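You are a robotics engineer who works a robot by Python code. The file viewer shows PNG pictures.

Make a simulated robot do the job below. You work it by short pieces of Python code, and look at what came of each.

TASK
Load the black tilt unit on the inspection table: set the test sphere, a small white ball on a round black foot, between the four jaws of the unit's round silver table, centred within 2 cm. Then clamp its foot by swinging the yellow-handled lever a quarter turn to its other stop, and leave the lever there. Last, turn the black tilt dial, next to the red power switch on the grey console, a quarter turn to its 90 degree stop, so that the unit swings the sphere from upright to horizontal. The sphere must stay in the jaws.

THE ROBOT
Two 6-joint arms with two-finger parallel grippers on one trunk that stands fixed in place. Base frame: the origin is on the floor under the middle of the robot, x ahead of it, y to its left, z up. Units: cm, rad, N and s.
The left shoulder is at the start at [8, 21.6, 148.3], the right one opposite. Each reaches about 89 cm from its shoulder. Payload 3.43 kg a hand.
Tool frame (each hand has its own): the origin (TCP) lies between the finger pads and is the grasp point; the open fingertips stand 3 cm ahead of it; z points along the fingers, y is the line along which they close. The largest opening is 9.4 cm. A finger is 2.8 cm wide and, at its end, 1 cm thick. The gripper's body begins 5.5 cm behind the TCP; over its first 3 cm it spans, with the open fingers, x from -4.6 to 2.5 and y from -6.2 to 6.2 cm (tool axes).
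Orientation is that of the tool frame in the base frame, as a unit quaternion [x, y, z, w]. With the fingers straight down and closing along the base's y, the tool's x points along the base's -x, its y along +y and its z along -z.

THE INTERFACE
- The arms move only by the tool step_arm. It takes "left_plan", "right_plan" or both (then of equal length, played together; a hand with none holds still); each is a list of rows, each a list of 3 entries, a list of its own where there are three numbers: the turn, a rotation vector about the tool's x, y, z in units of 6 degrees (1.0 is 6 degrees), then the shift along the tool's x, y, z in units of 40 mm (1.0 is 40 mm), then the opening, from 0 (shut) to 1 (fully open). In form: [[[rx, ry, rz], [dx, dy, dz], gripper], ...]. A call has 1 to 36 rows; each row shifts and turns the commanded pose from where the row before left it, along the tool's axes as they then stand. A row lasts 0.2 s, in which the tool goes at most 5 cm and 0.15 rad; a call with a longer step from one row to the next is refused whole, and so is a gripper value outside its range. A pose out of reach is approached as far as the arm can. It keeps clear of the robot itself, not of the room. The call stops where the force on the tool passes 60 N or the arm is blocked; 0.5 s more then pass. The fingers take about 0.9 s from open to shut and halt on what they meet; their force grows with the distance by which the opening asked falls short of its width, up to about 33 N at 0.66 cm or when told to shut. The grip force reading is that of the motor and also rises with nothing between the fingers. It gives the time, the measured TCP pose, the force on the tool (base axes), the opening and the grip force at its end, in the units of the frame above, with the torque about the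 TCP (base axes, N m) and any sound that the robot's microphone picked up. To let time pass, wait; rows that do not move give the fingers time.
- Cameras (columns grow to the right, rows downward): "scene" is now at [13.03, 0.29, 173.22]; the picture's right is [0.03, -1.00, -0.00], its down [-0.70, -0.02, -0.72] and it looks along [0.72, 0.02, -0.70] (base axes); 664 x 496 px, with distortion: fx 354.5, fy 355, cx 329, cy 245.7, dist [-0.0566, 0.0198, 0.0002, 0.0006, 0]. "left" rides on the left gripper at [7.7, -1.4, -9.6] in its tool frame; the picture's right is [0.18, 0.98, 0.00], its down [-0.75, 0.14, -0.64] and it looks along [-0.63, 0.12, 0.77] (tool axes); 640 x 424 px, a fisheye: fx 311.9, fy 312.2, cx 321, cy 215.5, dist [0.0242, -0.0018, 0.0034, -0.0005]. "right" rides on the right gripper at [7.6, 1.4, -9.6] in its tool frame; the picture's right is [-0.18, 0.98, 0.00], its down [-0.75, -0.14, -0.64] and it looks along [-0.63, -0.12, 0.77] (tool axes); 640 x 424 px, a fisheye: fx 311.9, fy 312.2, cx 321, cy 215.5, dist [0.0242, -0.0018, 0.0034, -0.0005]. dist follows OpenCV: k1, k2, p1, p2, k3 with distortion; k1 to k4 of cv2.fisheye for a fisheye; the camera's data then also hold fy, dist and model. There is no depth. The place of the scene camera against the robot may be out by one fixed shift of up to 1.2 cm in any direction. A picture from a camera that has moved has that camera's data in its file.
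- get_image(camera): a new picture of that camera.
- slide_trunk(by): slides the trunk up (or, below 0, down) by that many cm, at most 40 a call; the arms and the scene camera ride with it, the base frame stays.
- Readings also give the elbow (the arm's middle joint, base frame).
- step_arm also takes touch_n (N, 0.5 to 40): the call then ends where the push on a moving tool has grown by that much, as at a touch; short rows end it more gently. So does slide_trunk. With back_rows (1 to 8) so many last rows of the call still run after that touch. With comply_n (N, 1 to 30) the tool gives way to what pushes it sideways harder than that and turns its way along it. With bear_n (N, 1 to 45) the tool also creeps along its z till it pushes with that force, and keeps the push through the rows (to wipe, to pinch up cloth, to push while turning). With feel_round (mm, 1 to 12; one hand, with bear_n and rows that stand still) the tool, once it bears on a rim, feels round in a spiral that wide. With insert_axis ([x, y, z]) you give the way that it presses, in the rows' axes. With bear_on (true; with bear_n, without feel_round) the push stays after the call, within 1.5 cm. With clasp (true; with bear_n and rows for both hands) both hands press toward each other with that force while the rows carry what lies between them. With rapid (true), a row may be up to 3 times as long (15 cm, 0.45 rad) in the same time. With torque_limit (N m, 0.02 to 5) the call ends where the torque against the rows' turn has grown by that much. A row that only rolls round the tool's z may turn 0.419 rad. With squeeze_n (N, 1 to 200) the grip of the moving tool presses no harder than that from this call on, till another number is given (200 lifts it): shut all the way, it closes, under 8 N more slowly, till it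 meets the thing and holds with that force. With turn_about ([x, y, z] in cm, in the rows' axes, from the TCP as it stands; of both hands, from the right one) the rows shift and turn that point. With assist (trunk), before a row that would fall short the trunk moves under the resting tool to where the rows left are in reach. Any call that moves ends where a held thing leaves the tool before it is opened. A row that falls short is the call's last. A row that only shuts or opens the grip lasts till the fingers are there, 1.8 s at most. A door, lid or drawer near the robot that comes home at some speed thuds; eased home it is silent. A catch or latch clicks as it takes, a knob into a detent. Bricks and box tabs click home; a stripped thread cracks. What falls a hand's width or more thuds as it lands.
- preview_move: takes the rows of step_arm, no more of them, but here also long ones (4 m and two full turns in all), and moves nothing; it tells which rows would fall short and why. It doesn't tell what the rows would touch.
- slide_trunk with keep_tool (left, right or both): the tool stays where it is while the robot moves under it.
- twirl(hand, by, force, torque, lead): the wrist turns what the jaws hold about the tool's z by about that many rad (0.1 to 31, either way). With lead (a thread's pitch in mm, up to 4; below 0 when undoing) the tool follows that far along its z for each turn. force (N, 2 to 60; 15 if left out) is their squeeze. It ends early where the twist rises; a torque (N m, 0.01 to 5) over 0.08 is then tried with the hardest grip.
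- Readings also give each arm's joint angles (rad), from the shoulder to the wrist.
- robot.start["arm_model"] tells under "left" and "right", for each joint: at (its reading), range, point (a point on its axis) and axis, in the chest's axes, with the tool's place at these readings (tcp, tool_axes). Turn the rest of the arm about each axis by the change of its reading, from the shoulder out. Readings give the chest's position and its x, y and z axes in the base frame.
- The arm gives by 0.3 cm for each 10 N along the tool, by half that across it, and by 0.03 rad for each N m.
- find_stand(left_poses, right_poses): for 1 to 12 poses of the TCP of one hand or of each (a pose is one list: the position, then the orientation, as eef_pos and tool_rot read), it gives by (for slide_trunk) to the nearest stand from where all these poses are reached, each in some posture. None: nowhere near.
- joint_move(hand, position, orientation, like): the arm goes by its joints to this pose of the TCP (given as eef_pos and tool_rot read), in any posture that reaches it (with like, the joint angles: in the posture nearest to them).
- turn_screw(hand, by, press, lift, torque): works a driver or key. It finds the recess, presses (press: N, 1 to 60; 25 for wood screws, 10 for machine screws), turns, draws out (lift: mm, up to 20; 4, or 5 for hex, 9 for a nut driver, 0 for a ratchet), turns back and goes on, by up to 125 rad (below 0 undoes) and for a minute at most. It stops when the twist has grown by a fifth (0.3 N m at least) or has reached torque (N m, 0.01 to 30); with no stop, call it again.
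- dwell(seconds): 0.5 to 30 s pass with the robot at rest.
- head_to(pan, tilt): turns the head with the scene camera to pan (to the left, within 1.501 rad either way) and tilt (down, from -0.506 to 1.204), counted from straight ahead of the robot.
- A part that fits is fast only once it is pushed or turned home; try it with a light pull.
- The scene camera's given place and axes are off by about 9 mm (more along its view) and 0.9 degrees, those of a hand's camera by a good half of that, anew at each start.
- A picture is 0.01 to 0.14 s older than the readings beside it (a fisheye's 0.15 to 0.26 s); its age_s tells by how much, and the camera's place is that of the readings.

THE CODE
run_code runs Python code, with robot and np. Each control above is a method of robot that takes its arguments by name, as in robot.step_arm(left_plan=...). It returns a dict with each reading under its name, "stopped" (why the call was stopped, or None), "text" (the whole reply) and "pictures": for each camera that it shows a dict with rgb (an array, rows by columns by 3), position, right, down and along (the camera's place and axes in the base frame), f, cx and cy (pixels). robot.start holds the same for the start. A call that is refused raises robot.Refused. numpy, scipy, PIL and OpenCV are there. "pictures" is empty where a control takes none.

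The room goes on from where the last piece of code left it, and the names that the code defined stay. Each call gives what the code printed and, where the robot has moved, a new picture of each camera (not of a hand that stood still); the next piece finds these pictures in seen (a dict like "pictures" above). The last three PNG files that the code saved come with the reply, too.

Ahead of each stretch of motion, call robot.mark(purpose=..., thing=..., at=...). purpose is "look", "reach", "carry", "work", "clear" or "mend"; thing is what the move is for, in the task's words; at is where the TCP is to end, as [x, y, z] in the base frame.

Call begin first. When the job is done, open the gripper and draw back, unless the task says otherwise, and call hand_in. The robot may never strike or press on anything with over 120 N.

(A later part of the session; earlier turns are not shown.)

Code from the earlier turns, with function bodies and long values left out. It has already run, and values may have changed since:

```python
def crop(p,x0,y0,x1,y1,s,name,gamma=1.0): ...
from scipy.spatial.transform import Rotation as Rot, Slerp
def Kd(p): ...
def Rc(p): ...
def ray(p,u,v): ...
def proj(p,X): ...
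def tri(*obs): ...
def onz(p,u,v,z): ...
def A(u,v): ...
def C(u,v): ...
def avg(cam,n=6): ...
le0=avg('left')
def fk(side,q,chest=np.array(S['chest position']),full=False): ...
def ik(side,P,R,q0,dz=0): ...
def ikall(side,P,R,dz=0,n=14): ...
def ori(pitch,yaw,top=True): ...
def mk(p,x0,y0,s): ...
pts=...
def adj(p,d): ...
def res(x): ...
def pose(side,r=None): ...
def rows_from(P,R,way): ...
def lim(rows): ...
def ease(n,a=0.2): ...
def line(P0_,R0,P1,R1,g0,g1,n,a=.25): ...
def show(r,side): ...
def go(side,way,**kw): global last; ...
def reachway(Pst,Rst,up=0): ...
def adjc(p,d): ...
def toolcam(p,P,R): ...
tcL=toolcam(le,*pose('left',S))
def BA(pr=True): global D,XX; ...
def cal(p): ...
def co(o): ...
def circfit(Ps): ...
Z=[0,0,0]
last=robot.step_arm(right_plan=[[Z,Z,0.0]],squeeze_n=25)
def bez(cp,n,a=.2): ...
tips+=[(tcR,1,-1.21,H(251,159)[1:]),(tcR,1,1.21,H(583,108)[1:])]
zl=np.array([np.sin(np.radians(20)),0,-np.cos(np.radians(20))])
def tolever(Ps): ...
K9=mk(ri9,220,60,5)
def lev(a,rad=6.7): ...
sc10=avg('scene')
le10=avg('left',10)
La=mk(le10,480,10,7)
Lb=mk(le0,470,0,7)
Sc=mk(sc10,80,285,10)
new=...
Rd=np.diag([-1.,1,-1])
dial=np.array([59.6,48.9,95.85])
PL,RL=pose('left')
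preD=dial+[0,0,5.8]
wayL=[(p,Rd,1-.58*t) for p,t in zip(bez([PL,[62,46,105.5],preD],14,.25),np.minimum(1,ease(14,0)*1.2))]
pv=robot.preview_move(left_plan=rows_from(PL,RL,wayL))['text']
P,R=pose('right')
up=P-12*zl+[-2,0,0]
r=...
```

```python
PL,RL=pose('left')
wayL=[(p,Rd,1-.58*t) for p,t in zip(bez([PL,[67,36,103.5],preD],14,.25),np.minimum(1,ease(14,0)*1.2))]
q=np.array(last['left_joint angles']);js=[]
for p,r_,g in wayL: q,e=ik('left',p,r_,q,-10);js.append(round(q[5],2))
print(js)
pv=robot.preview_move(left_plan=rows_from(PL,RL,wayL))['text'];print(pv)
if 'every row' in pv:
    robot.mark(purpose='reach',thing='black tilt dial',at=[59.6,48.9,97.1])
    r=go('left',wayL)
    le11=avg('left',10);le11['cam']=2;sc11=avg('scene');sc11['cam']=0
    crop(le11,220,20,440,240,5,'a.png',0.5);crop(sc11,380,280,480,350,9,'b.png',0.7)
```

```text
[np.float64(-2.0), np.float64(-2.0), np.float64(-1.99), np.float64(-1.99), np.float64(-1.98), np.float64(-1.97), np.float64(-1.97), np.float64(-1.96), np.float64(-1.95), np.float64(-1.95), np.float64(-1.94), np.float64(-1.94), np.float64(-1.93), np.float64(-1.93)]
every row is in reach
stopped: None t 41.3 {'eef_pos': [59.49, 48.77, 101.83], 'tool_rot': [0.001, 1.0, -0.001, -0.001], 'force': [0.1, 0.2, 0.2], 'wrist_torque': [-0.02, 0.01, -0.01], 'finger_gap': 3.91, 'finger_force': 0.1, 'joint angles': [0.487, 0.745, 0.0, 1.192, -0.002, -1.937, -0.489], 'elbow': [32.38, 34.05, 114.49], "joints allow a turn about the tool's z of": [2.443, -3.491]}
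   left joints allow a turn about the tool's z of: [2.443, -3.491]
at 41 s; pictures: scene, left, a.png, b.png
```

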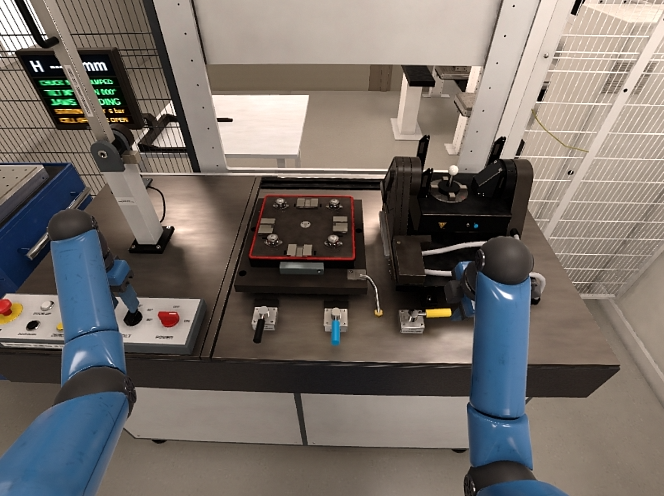

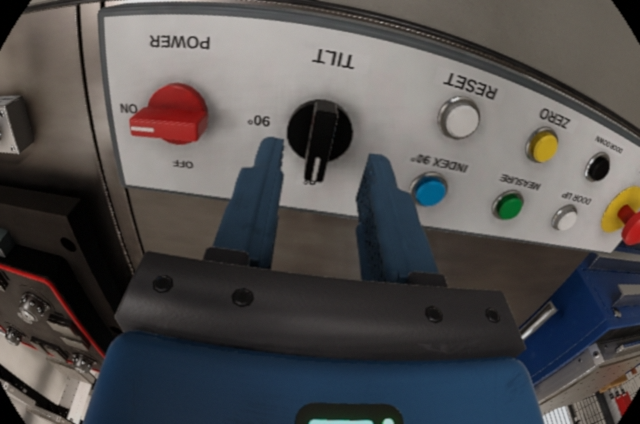

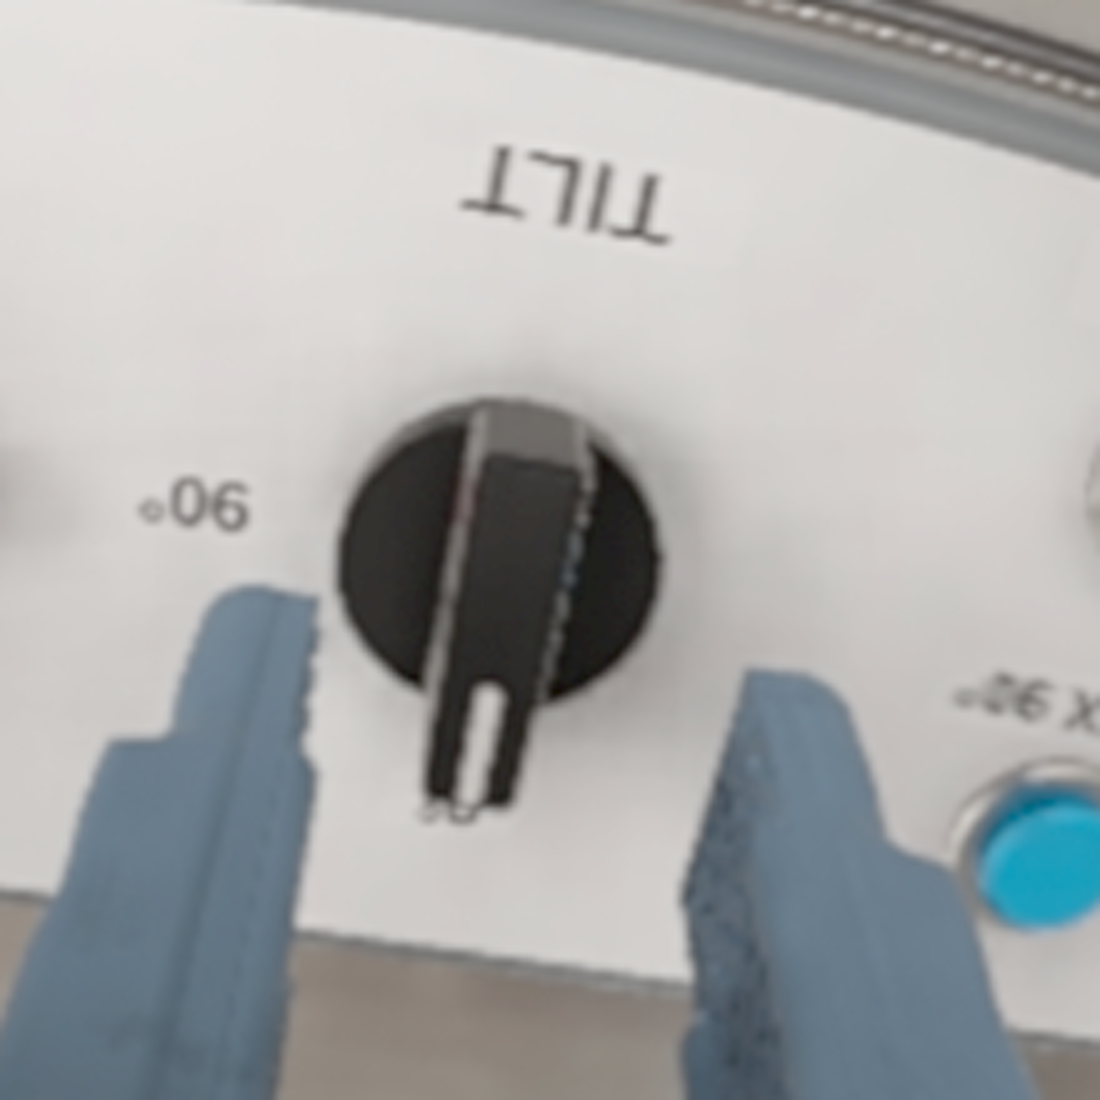

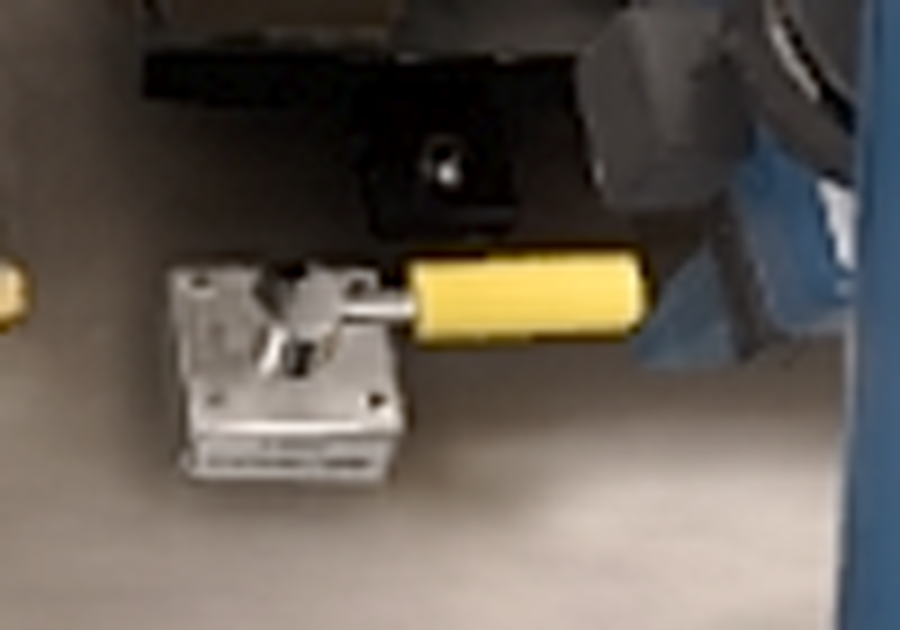

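```python
M=mk(le11,220,20,5)
for n,obs in dict(mi=[M(489,683),La(1026,712),Lb(674,532)],mo=[M(471,808),La(979,815),Lb(641,619)],T=[M(572,193),La(1030,328),Lb(677,238)],n90=[M(195,505),Lb(436,390)],near=[M(590,466),La(1116,566),Lb(745,408)],bot=[M(588,420),La(998,487),Lb(647,362)]).items(): print(n,tri(*[co(o) for o in obs]))
print([onz(*co(M(*uv)),95.85) for uv in[(476,452),(590,466),(424,797),(516,806)]])
for z in(93.2,93.6,94): print(z,circfit([onz(*co(M(*uv)),z) for uv in[(420,690),(365,640),(336,565),(365,482),(440,428),(625,470),(662,560),(630,650),(552,703)]]))
tips+=[(tcL,1,-1.955,M(318,598)[1:]),(tcL,1,1.955,M(747,669)[1:]),(tcL,-1,1.955,M(682,905)[1:])]
for tc,sx,y,uv in tips[-3:]: print(proj(cal(tc),[sx*1.34,y,3.08])[0].round(1),np.round(uv,1))
```

```text
mi (array([60.02, 48.66, 96.04]), [0.07, 0.05, 0.1])
mo (array([61.63, 48.73, 96.1 ]), [0.09, 0.06, 0.11])
T (array([55.1 , 48.71, 93.19]), [0.06, 0.07, 0.09])
n90 (array([59.71, 44.89, 93.16]), [0.04, 0.04])
near (array([57.47, 49.29, 95.81]), [0.03, 0.1, 0.11])
bot (array([57.49, 49.27, 93.32]), [0.34, 0.19, 0.32])
[array([57.5 , 48.12, 95.85]), array([57.43, 49.3 , 95.85]), array([61.82, 48.24, 95.85]), array([61.75, 49.33, 95.85])]
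93.2 (array([59.99, 48.81]), 2.04)
93.6 (array([59.81, 48.78]), 1.99)
94 (array([59.63, 48.74]), 1.95)
[284.2 139.9] [283.2 139.2]
[368.3 154. ] [369.  153.4]
[354.3 199.3] [356.  200.6]
at 41 s; pictures: none, as the robot has not moved
```

```python
PL,RL=pose('left'); gd=np.array([59.67,48.74,97.4]); aim=gd-(preD-PL)*.5
robot.mark(purpose='reach',thing='black tilt dial',at=gd.tolist())
r=go('left',line(PL,RL,aim,Rd,.42,.3,5))
if r['stopped'] is None and np.linalg.norm(r['left_force'])<4 and np.linalg.norm(pose('left')[0]-gd)<.35:
    last=robot.step_arm(left_plan=[[Z,Z,0.0]],squeeze_n=28); show(last,'left')
```

```text
stopped: None t 42.6 {'eef_pos': [59.56, 48.71, 97.94], 'tool_rot': [0.001, 1.0, 0.001, 0.003], 'force': [0.6, 1.1, 10.5], 'wrist_torque': [-0.16, 0.12, -0.03], 'finger_gap': 2.81, 'finger_force': 0.0, 'joint angles': [0.487, 0.721, 0.0, 1.112, 0.003, -1.827, -0.487], 'elbow': [31.43, 34.09, 113.7], "joints allow a turn about the tool's z of": [2.443, -3.491]}
   left joints allow a turn about the tool's z of: [2.443, -3.491]
at 43 s; pictures: scene, left
```

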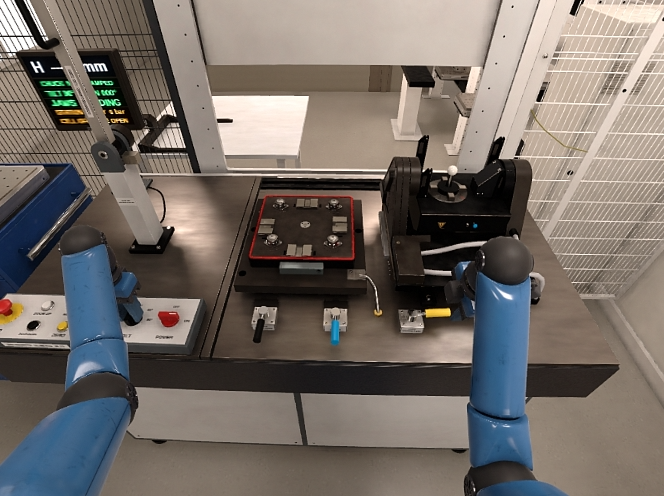

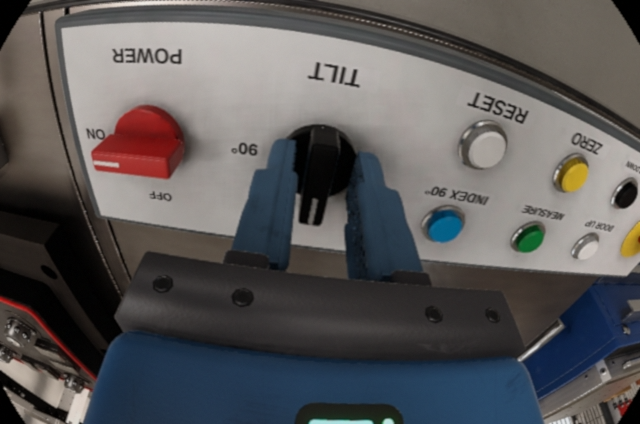

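```python
le12=avg('left',10);le12['cam']=2;sc12=avg('scene');sc12['cam']=0
crop(le12,240,100,410,250,7,'a.png',0.45);crop(sc12,100,280,190,345,11,'b.png',0.5)
print(((proj(cal(le12),[[60.02,48.66,96.04],[61.63,48.73,96.1],[57.47,49.29,95.81]])-[240,100]+.5)*7-.5).round())
for z in(93.6,94,94.4,94.8): print(z,circfit([onz(*co(M(*uv)),z) for uv in[(420,690),(365,640),(336,565),(365,482),(440,428),(625,470),(662,560),(630,650),(552,703)]]),[onz(*co(La(*uv)),z)[:2] for uv in[(850,660),(865,575),(935,495)]])
```

```text
[[551. 638.]
 [520. 831.]
 [731. 291.]]
93.6 (array([59.81, 48.78]), 1.99) [array([60.74, 47.69]), array([59.57, 47.17]), array([58.01, 47.83])]
94 (array([59.63, 48.74]), 1.95) [array([60.74, 47.21]), array([59.58, 46.7 ]), array([58.05, 47.35])]
94.4 (array([59.44, 48.71]), 1.9) [array([60.73, 46.73]), array([59.6 , 46.23]), array([58.1 , 46.87])]
94.8 (array([59.26, 48.68]), 1.86) [array([60.73, 46.25]), array([59.62, 45.76]), array([58.14, 46.39])]
at 43 s; pictures: a.png, b.png
```

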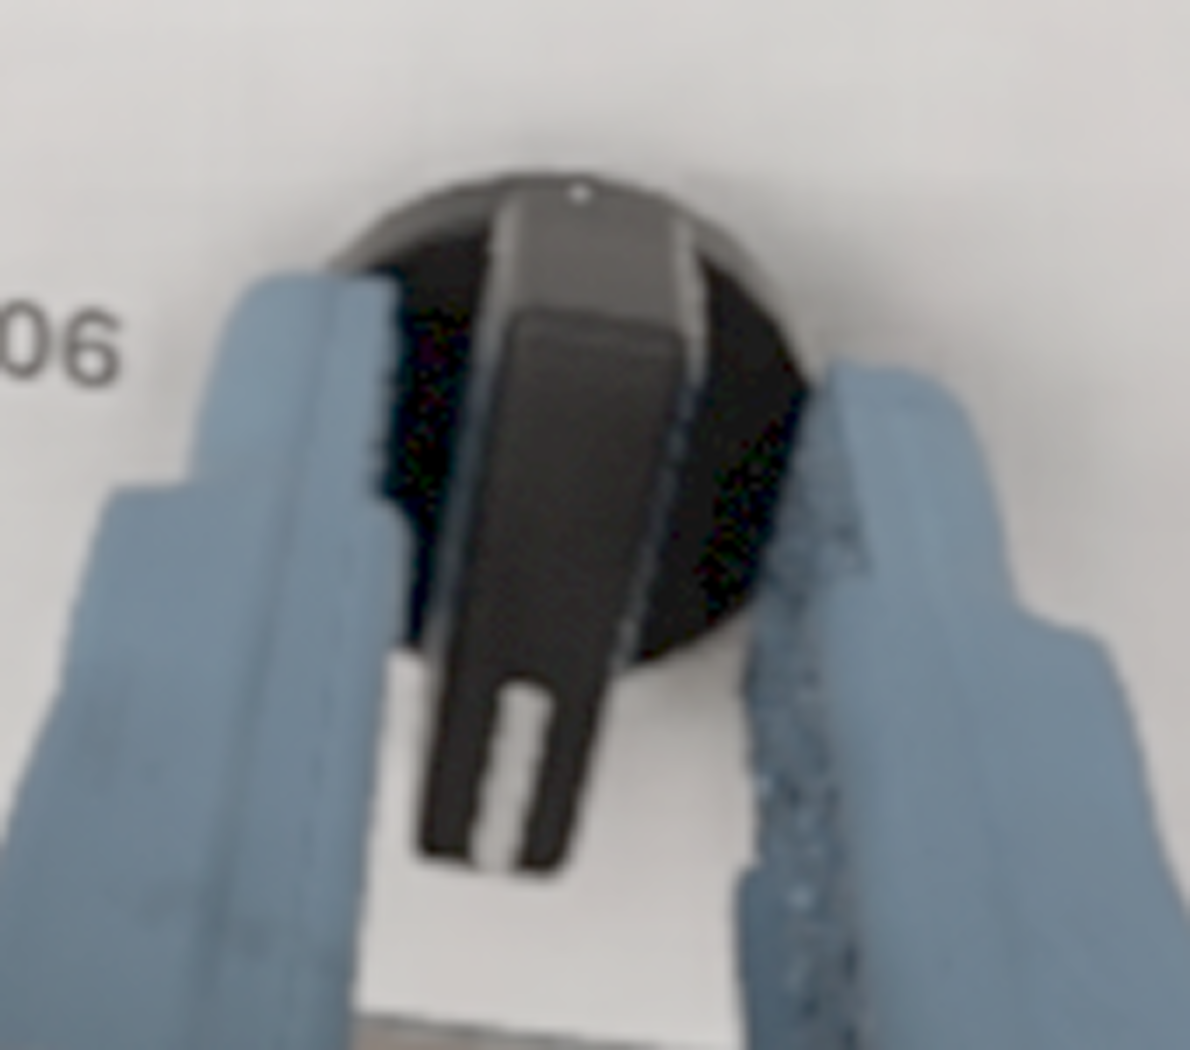

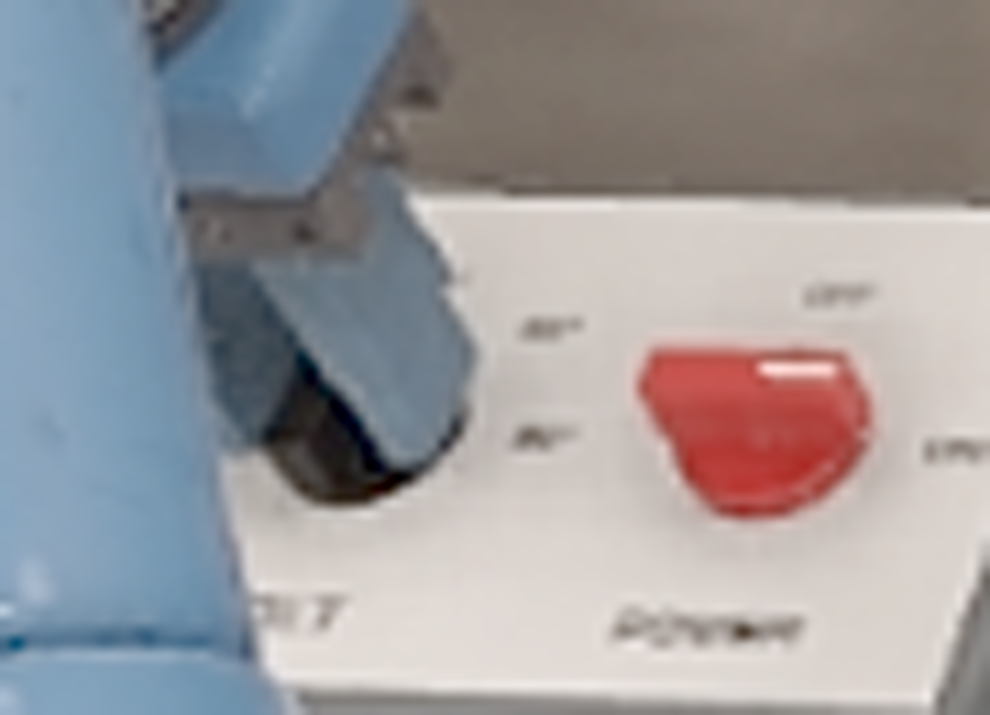

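```python
N=mk(le12,240,100,7)
for n,obs in dict(mi=[M(489,683),N(526,683)],mo=[M(471,808),N(492,870)],T=[M(572,193),(le12,334.5,74)],n90=[M(195,505),(le12,244.5,149.5)],near=[M(590,466),N(703,325)],reset=[(le11,461,121),(le12,486.5,149.5)],idx=[(le11,430.5,191.5),(le12,444,227.5)],zero=[(le11,544,148),(le12,574,177)],red=[(le11,154,130),(le12,119,165.5)]).items(): print(n,tri(*[co(o) for o in obs]))
for z in(95.9,96.3,96.7): 
    c=np.array([onz(*co(N(*uv)),z) for uv in[(497,305),(703,325),(413,853),(566,882)]]);print(z,c.mean(0).round(2),c[:,:2].tolist())
print(robot.dwell(seconds=.5)['text'])
```

```text
mi (array([59.24, 48.48, 97.58]), [0.1, 0.1])
mo (array([60.89, 48.56, 97.36]), [0.11, 0.11])
T (array([54.6 , 48.4 , 96.23]), [0.12, 0.12])
n90 (array([58.46, 45.26, 96.04]), [0.05, 0.05])
near (array([56.87, 49.  , 97.45]), [0.1, 0.1])
reset (array([56.77, 56.77, 94.55]), [0.09, 0.09])
idx (array([61.89, 56.5 , 94.91]), [0.15, 0.15])
zero (array([56.71, 63.87, 94.66]), [0.07, 0.07])
red (array([58.72, 40.24, 97.96]), [0.0, 0.0])
95.9 [59.96 48.58 95.9 ] [[57.77, 47.93], [57.68, 49.16], [62.15, 48.05], [62.22, 49.17]]
96.3 [59.68 48.53 96.3 ] [[57.57, 47.91], [57.48, 49.09], [61.79, 48.02], [61.86, 49.1]]
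96.7 [59.4  48.48 96.7 ] [[57.37, 47.88], [57.28, 49.03], [61.44, 47.99], [61.51, 49.04]]
t: 43.1
left_eef_pos: [59.57, 48.72, 97.93]
left_tool_rot: [0.0, 1.0, 0.0, 0.002]
left_force: [-0.6, -0.7, 9.9]
left_mean force: [-0.63, -0.38, 10.63]
left_wrist_torque: [-0.1, 0.14, 0.04]
left_finger_gap: 2.82
left_finger_force: 0.1
left_joint angles: [0.487, 0.723, 0.0, 1.112, 0.002, -1.831, -0.487]
left_elbow: [31.88, 33.98, 113.75]
right_eef_pos: [56.61, -23.58, 106.77]
right_tool_rot: [0.726, -0.666, 0.126, -0.117]
right_force: [0.1, -0.6, -0.7]
right_mean force: [0.17, 0.23, -0.24]
right_wrist_torque: [0.01, 0.01, -0.01]
right_finger_gap: 3.2
right_finger_force: 0.0
right_joint angles: [0.045, 0.374, 0.0, 1.983, 0.017, -2.012, -1.693]
right_elbow: [25.03, -22.2, 105.8]
trunk travel left (down, up): [-71.6, 12.4]
chest position: [-0.17, -0.09, 138.43]
chest axes: [[1.0, 0.0, 0.001], [0.0, 1.0, 0.0009], [-0.001, -0.0009, 1.0]]
head pan, tilt: [0.031, 0.77]
at 43 s; pictures: scene
```

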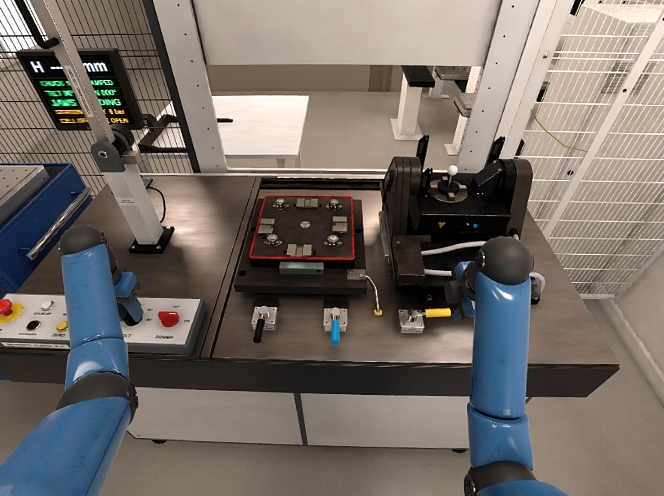

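```python
tL=cal(tcL)
for z in(3.05,3.5,3.9):
    print(z,circfit([onz(tL,*N(*uv)[1:],z) for uv in[(415,652),(630,667),(700,637),(750,600),(810,385),(772,320),(705,255),(490,216),(400,257)]]))
for z in(.8,1.1,1.5,1.9):
    c=np.array([onz(tL,*N(*uv)[1:],z) for uv in[(497,305),(703,325),(413,853),(566,882)]]);print(z,c.mean(0).round(2),np.ptp(c,axis=0).round(2))
print([onz(tL,*N(*uv)[1:],3.05) for uv in[(396,282),(832,362),(745,690)]])
```

```text
3.05 (array([ 0.3 , -0.24]), 1.82)
3.5 (array([ 0.04, -0.19]), 1.88)
3.9 (array([-0.2 , -0.15]), 1.94)
0.8 [ 0.59 -0.31  0.8 ] [4.02 1.1  0.  ]
1.1 [ 0.38 -0.28  1.1 ] [4.14 1.13 0.  ]
1.5 [ 0.11 -0.24  1.5 ] [4.29 1.18 0.  ]
1.9 [-0.16 -0.19  1.9 ] [4.45 1.22 0.  ]
[array([ 1.45, -1.43,  3.05]), array([1.4 , 1.46, 3.05]), array([-1.33,  1.51,  3.05])]
at 43 s; pictures: none, as the robot has not moved
```

```python
PL,RL=pose('left'); g2=PL+[-.22,-.22,.75]
robot.mark(purpose='reach',thing='black tilt dial',at=[59.4,48.5,98.15])
r=go('left',[(g2,RL,.3),(g2,RL,0.0)],squeeze_n=28)
le13=avg('left',8);le13['cam']=2
crop(le13,240,100,410,250,7,'a.png',0.45)
```

```text
stopped: None t 45.0 {'eef_pos': [59.39, 48.48, 98.05], 'tool_rot': [0.0, 1.0, 0.001, 0.001], 'force': [-1.7, -0.7, -2.0], 'wrist_torque': [-0.04, -0.04, -0.03], 'finger_gap': 1.17, 'finger_force': 26.2, 'joint angles': [0.482, 0.707, 0.0, 1.147, 0.0, -1.85, -0.483], 'elbow': [31.48, 33.75, 113.2], "joints allow a turn about the tool's z of": [2.443, -3.491]}
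   left joints allow a turn about the tool's z of: [2.443, -3.491]
at 45 s; pictures: scene, left, a.png
```

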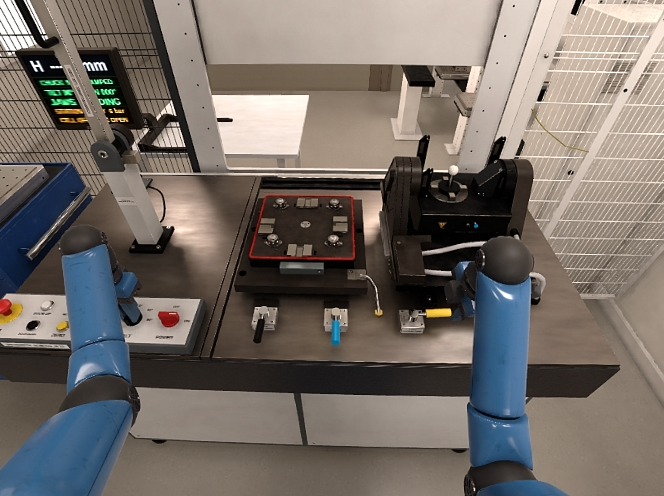

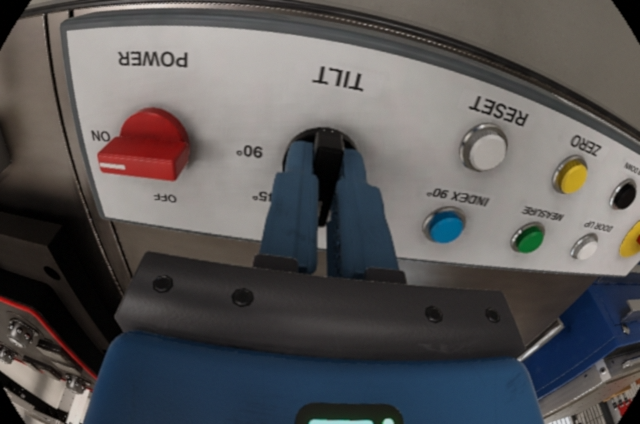

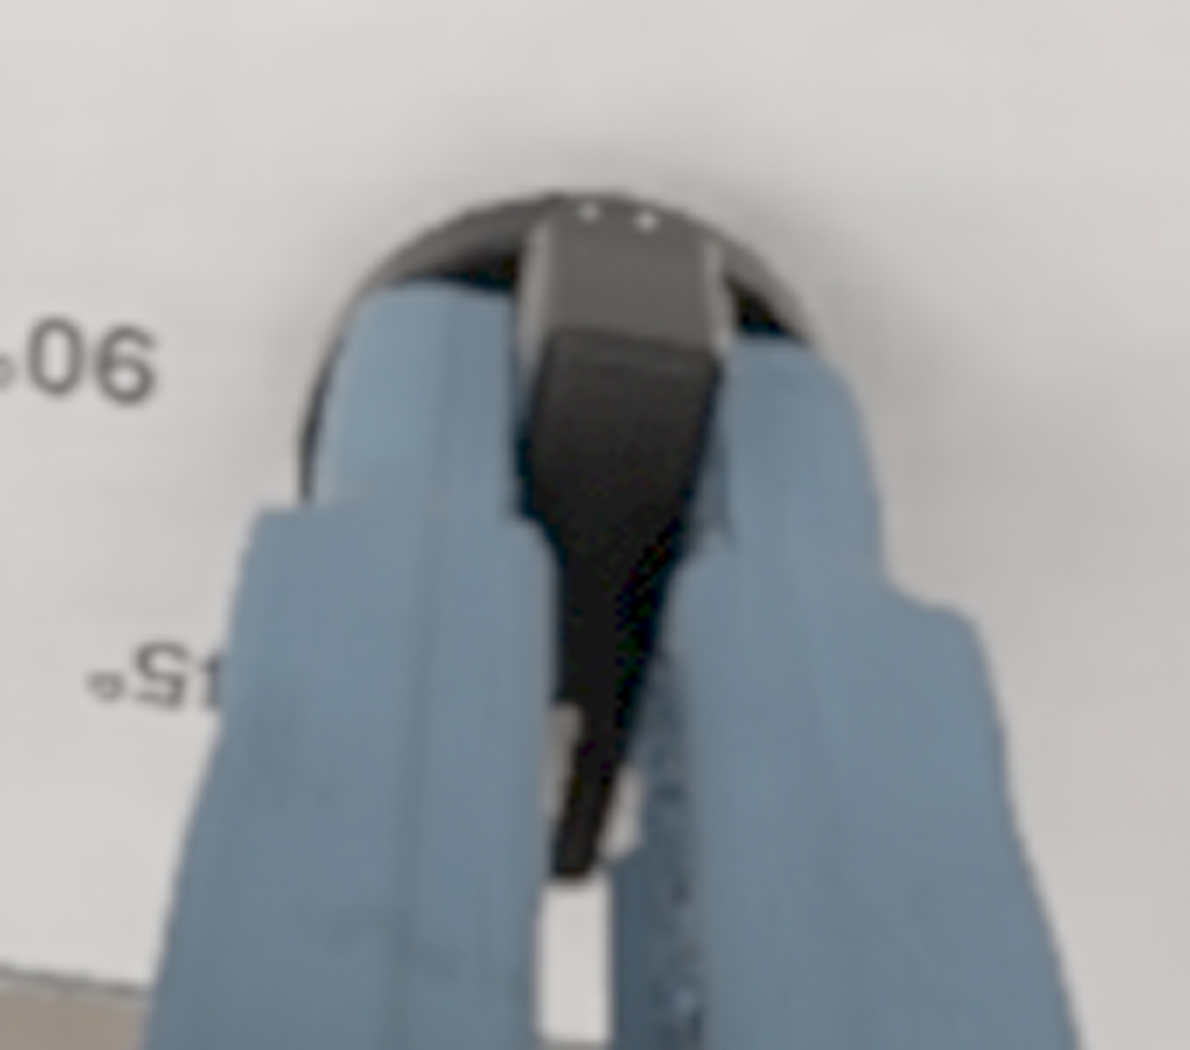

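```python
robot.mark(purpose='work',thing='black tilt dial',at=pose('left')[0].tolist())
steps=[3,6]+[8]*9+[4,3,2,2,1.5,1.5]
last=robot.step_arm(left_plan=[[[0,0,s/6],Z,0.0] for s in steps],torque_limit=0.45); show(last,'left')
print('turned',np.degrees(Rot.from_matrix(Rd.T@pose('left')[1]).as_rotvec()))
le14=avg('left',4);le14['cam']=2;sc14=avg('scene',2);sc14['cam']=0
crop(sc14,10,40,150,140,7,'a.png',0.9);crop(sc14,380,120,545,270,6,'b.png',0.6)
```

```text
stopped: stopped in row 16 (left hand): the torque grew by the amount asked; the commanded pose is now the measured one t 48.6 {'eef_pos': [59.54, 48.59, 98.09], 'tool_rot': [0.707, 0.708, -0.001, 0.0], 'force': [1.7, -0.4, -0.9], 'wrist_torque': [-0.1, 0.06, 0.1], 'finger_gap': 1.17, 'finger_force': 26.0, 'joint angles': [0.485, 0.716, 0.0, 1.134, 0.002, -1.848, -2.056], 'elbow': [31.47, 33.96, 113.53], "joints allow a turn about the tool's z of": [0.873, -5.061]}
   left joints allow a turn about the tool's z of: [0.873, -5.061]
   heard: click, click
   stopped in row 16 (left hand): the torque grew by the amount asked; the commanded pose is now the measured one
turned [ 0.12718385  0.         89.91898395]
at 49 s; pictures: scene, left, a.png, b.png
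```

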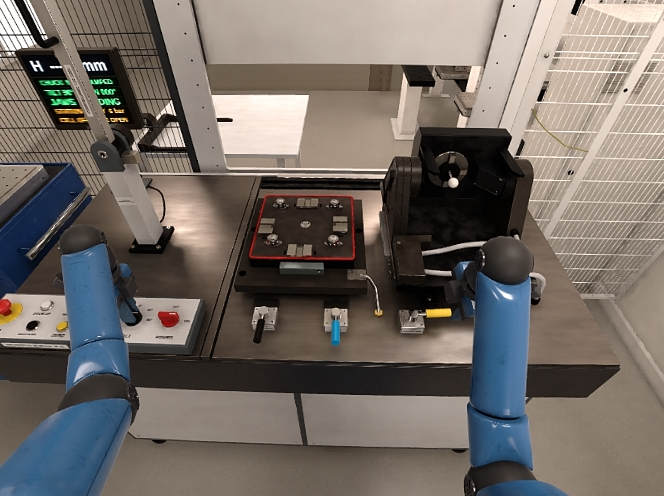

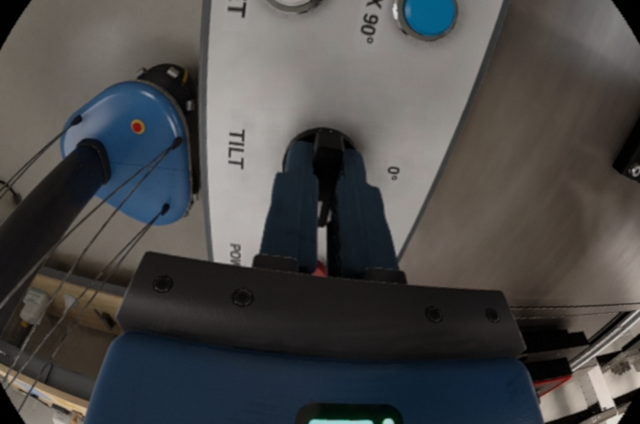

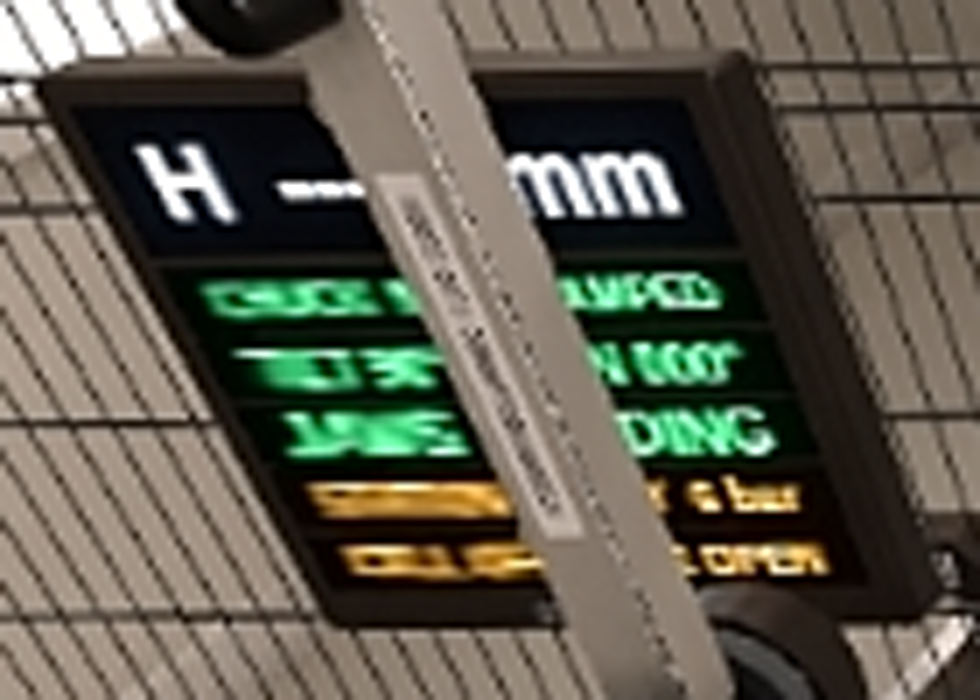

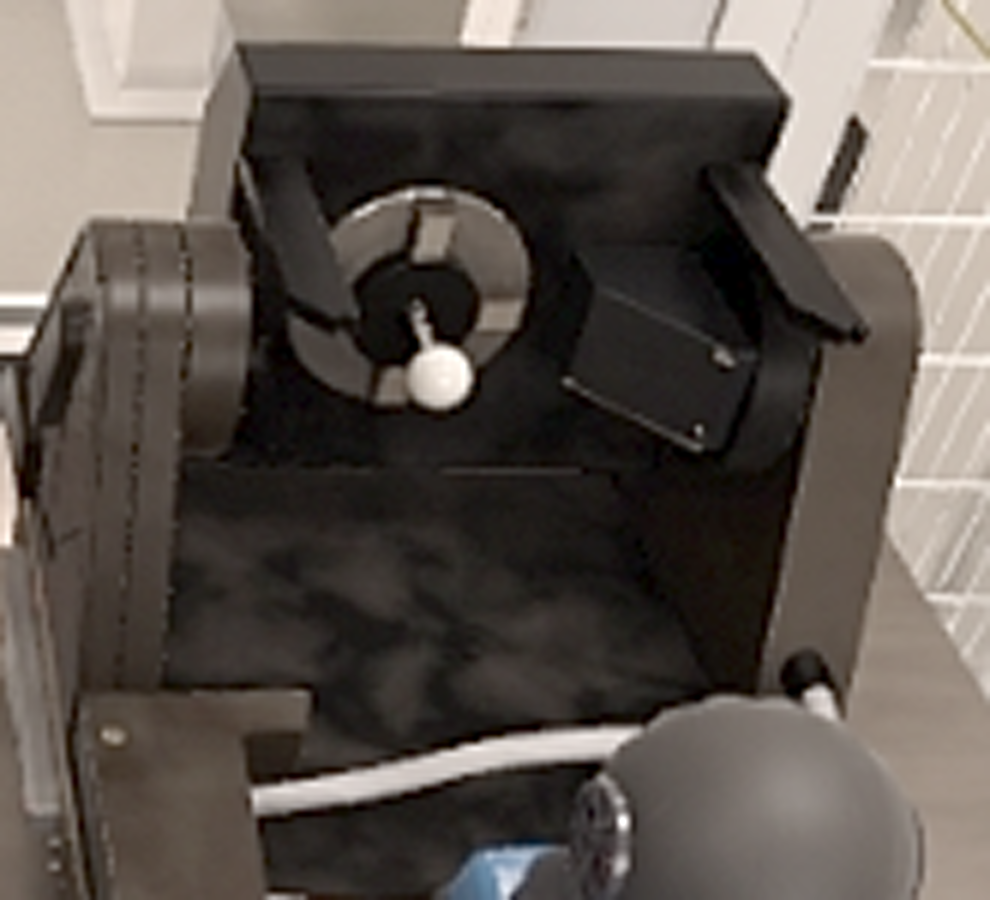

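```python
PL,RL=pose('left'); end=PL+[-1.5,-.8,11]
Re=Rot.from_rotvec(np.radians(-18)*np.array([-np.sin(.485),np.cos(.485),0])).as_matrix()@RL
way=[(PL,RL,.42),(PL+[0,0,.8],RL,.45),(PL+[0,0,2.5],RL,.5),(PL+[0,0,4.5],RL,.55)]+line(PL+[0,0,4.5],RL,end,Re,.55,.7,4,0)
pv=robot.preview_move(left_plan=rows_from(PL,RL,way))['text'];print(pv)
if 'every row' in pv:
    robot.mark(purpose='clear',thing='black tilt dial',at=end.tolist())
    r=go('left',way)
    le15=avg('left',6);le15['cam']=2;sc15=avg('scene',8);sc15['cam']=0
    crop(sc15,10,40,150,140,7,'a.png',0.9);crop(sc15,380,120,545,350,5,'b.png',0.6);crop(le15,200,60,440,290,4,'c.png',0.6)
    Q=mk(sc14,380,120,6)
    for n,uv in dict(ball=(439,379),foot=(416,306)).items():
        o,d=ray(*co(Q(*uv)));print(n,(o+d*(-27.75-o[1])/d[1]).round(1))
```

```text
every row is in reach
stopped: None t 51.8 {'eef_pos': [57.76, 47.72, 108.97], 'tool_rot': [0.699, 0.698, 0.15, 0.047], 'force': [-0.7, 0.4, 0.7], 'wrist_torque': [-0.02, -0.04, 0.0], 'finger_gap': 6.61, 'finger_force': 0.1, 'joint angles': [0.485, 0.599, 0.0, 1.686, 0.002, -1.969, -2.054], 'elbow': [28.91, 32.55, 110.45], "joints allow a turn about the tool's z of": [0.873, -5.061]}
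   left joints allow a turn about the tool's z of: [0.873, -5.061]
ball [ 88.3 -27.8 113.6]
foot [ 93.3 -27.8 114. ]
at 52 s; pictures: scene, left, a.png, b.png, c.png
```

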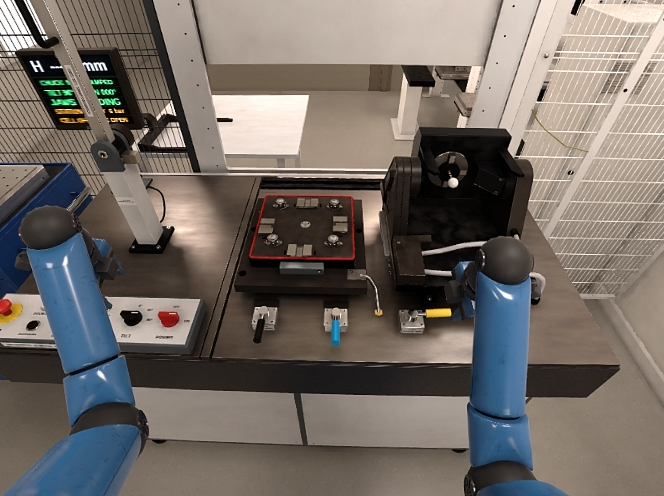

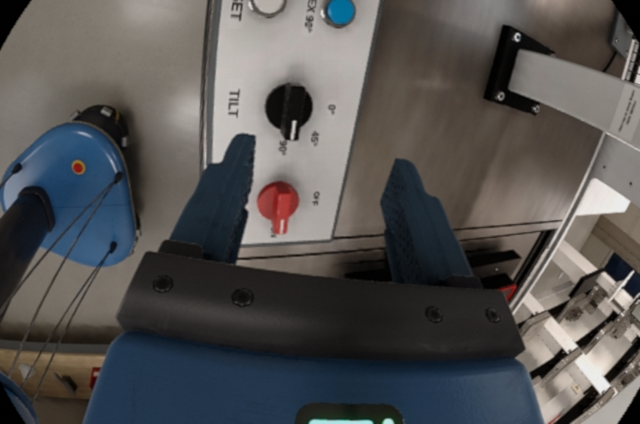

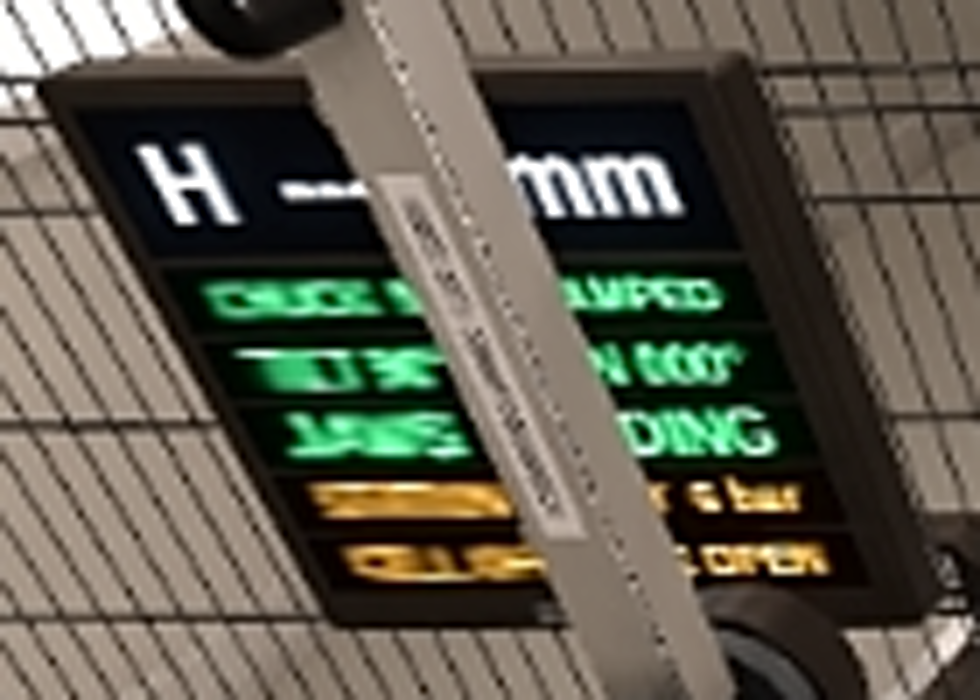

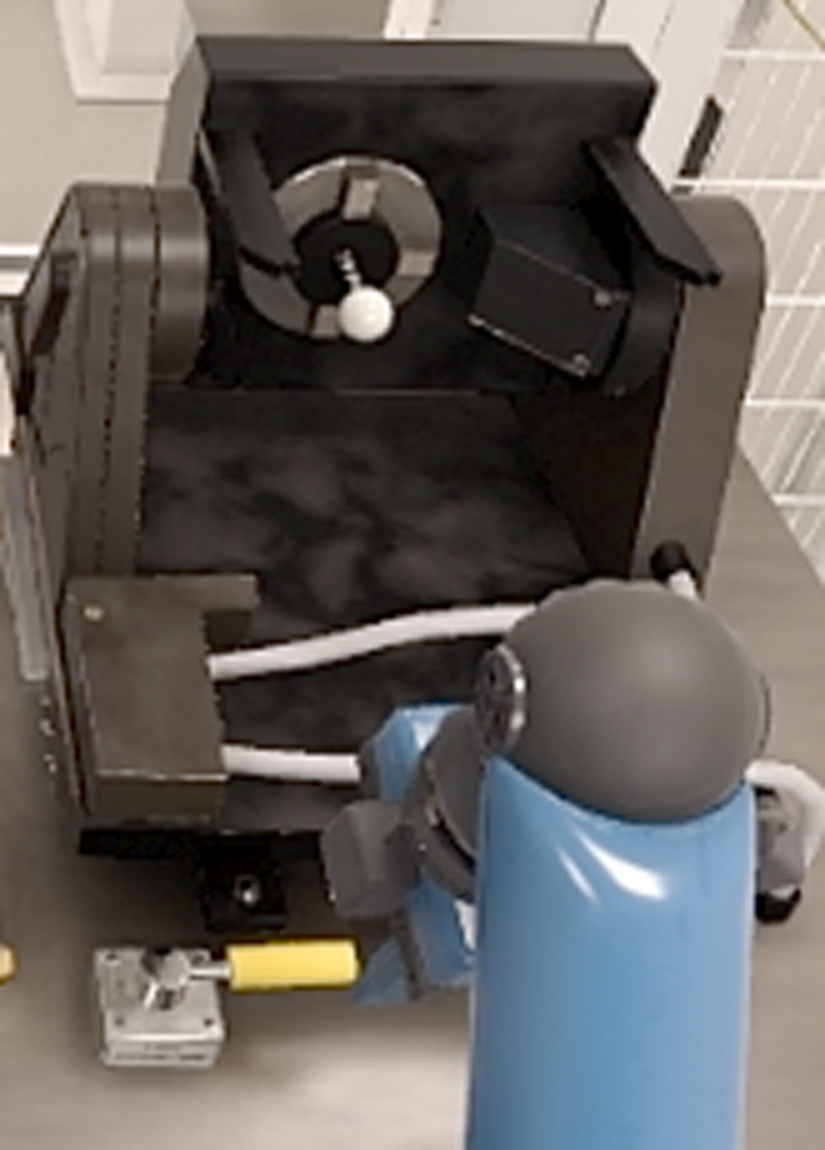

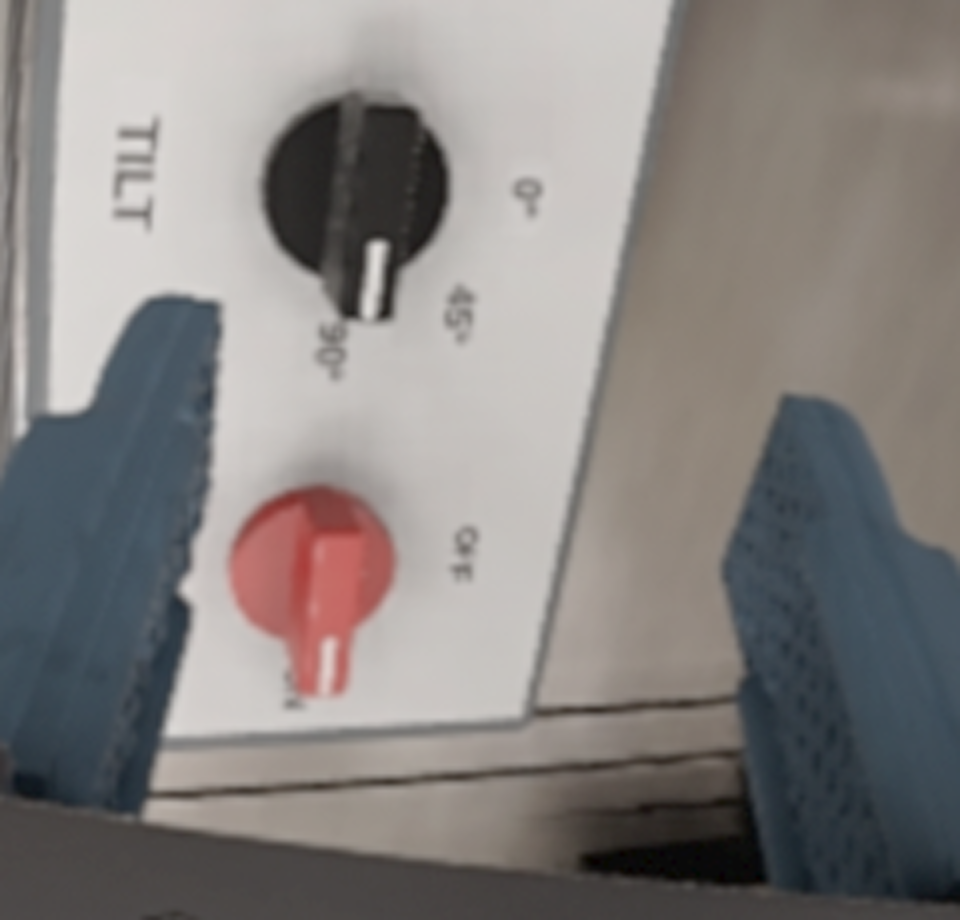

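Request:
hand_in()

```text
Handed in.
```

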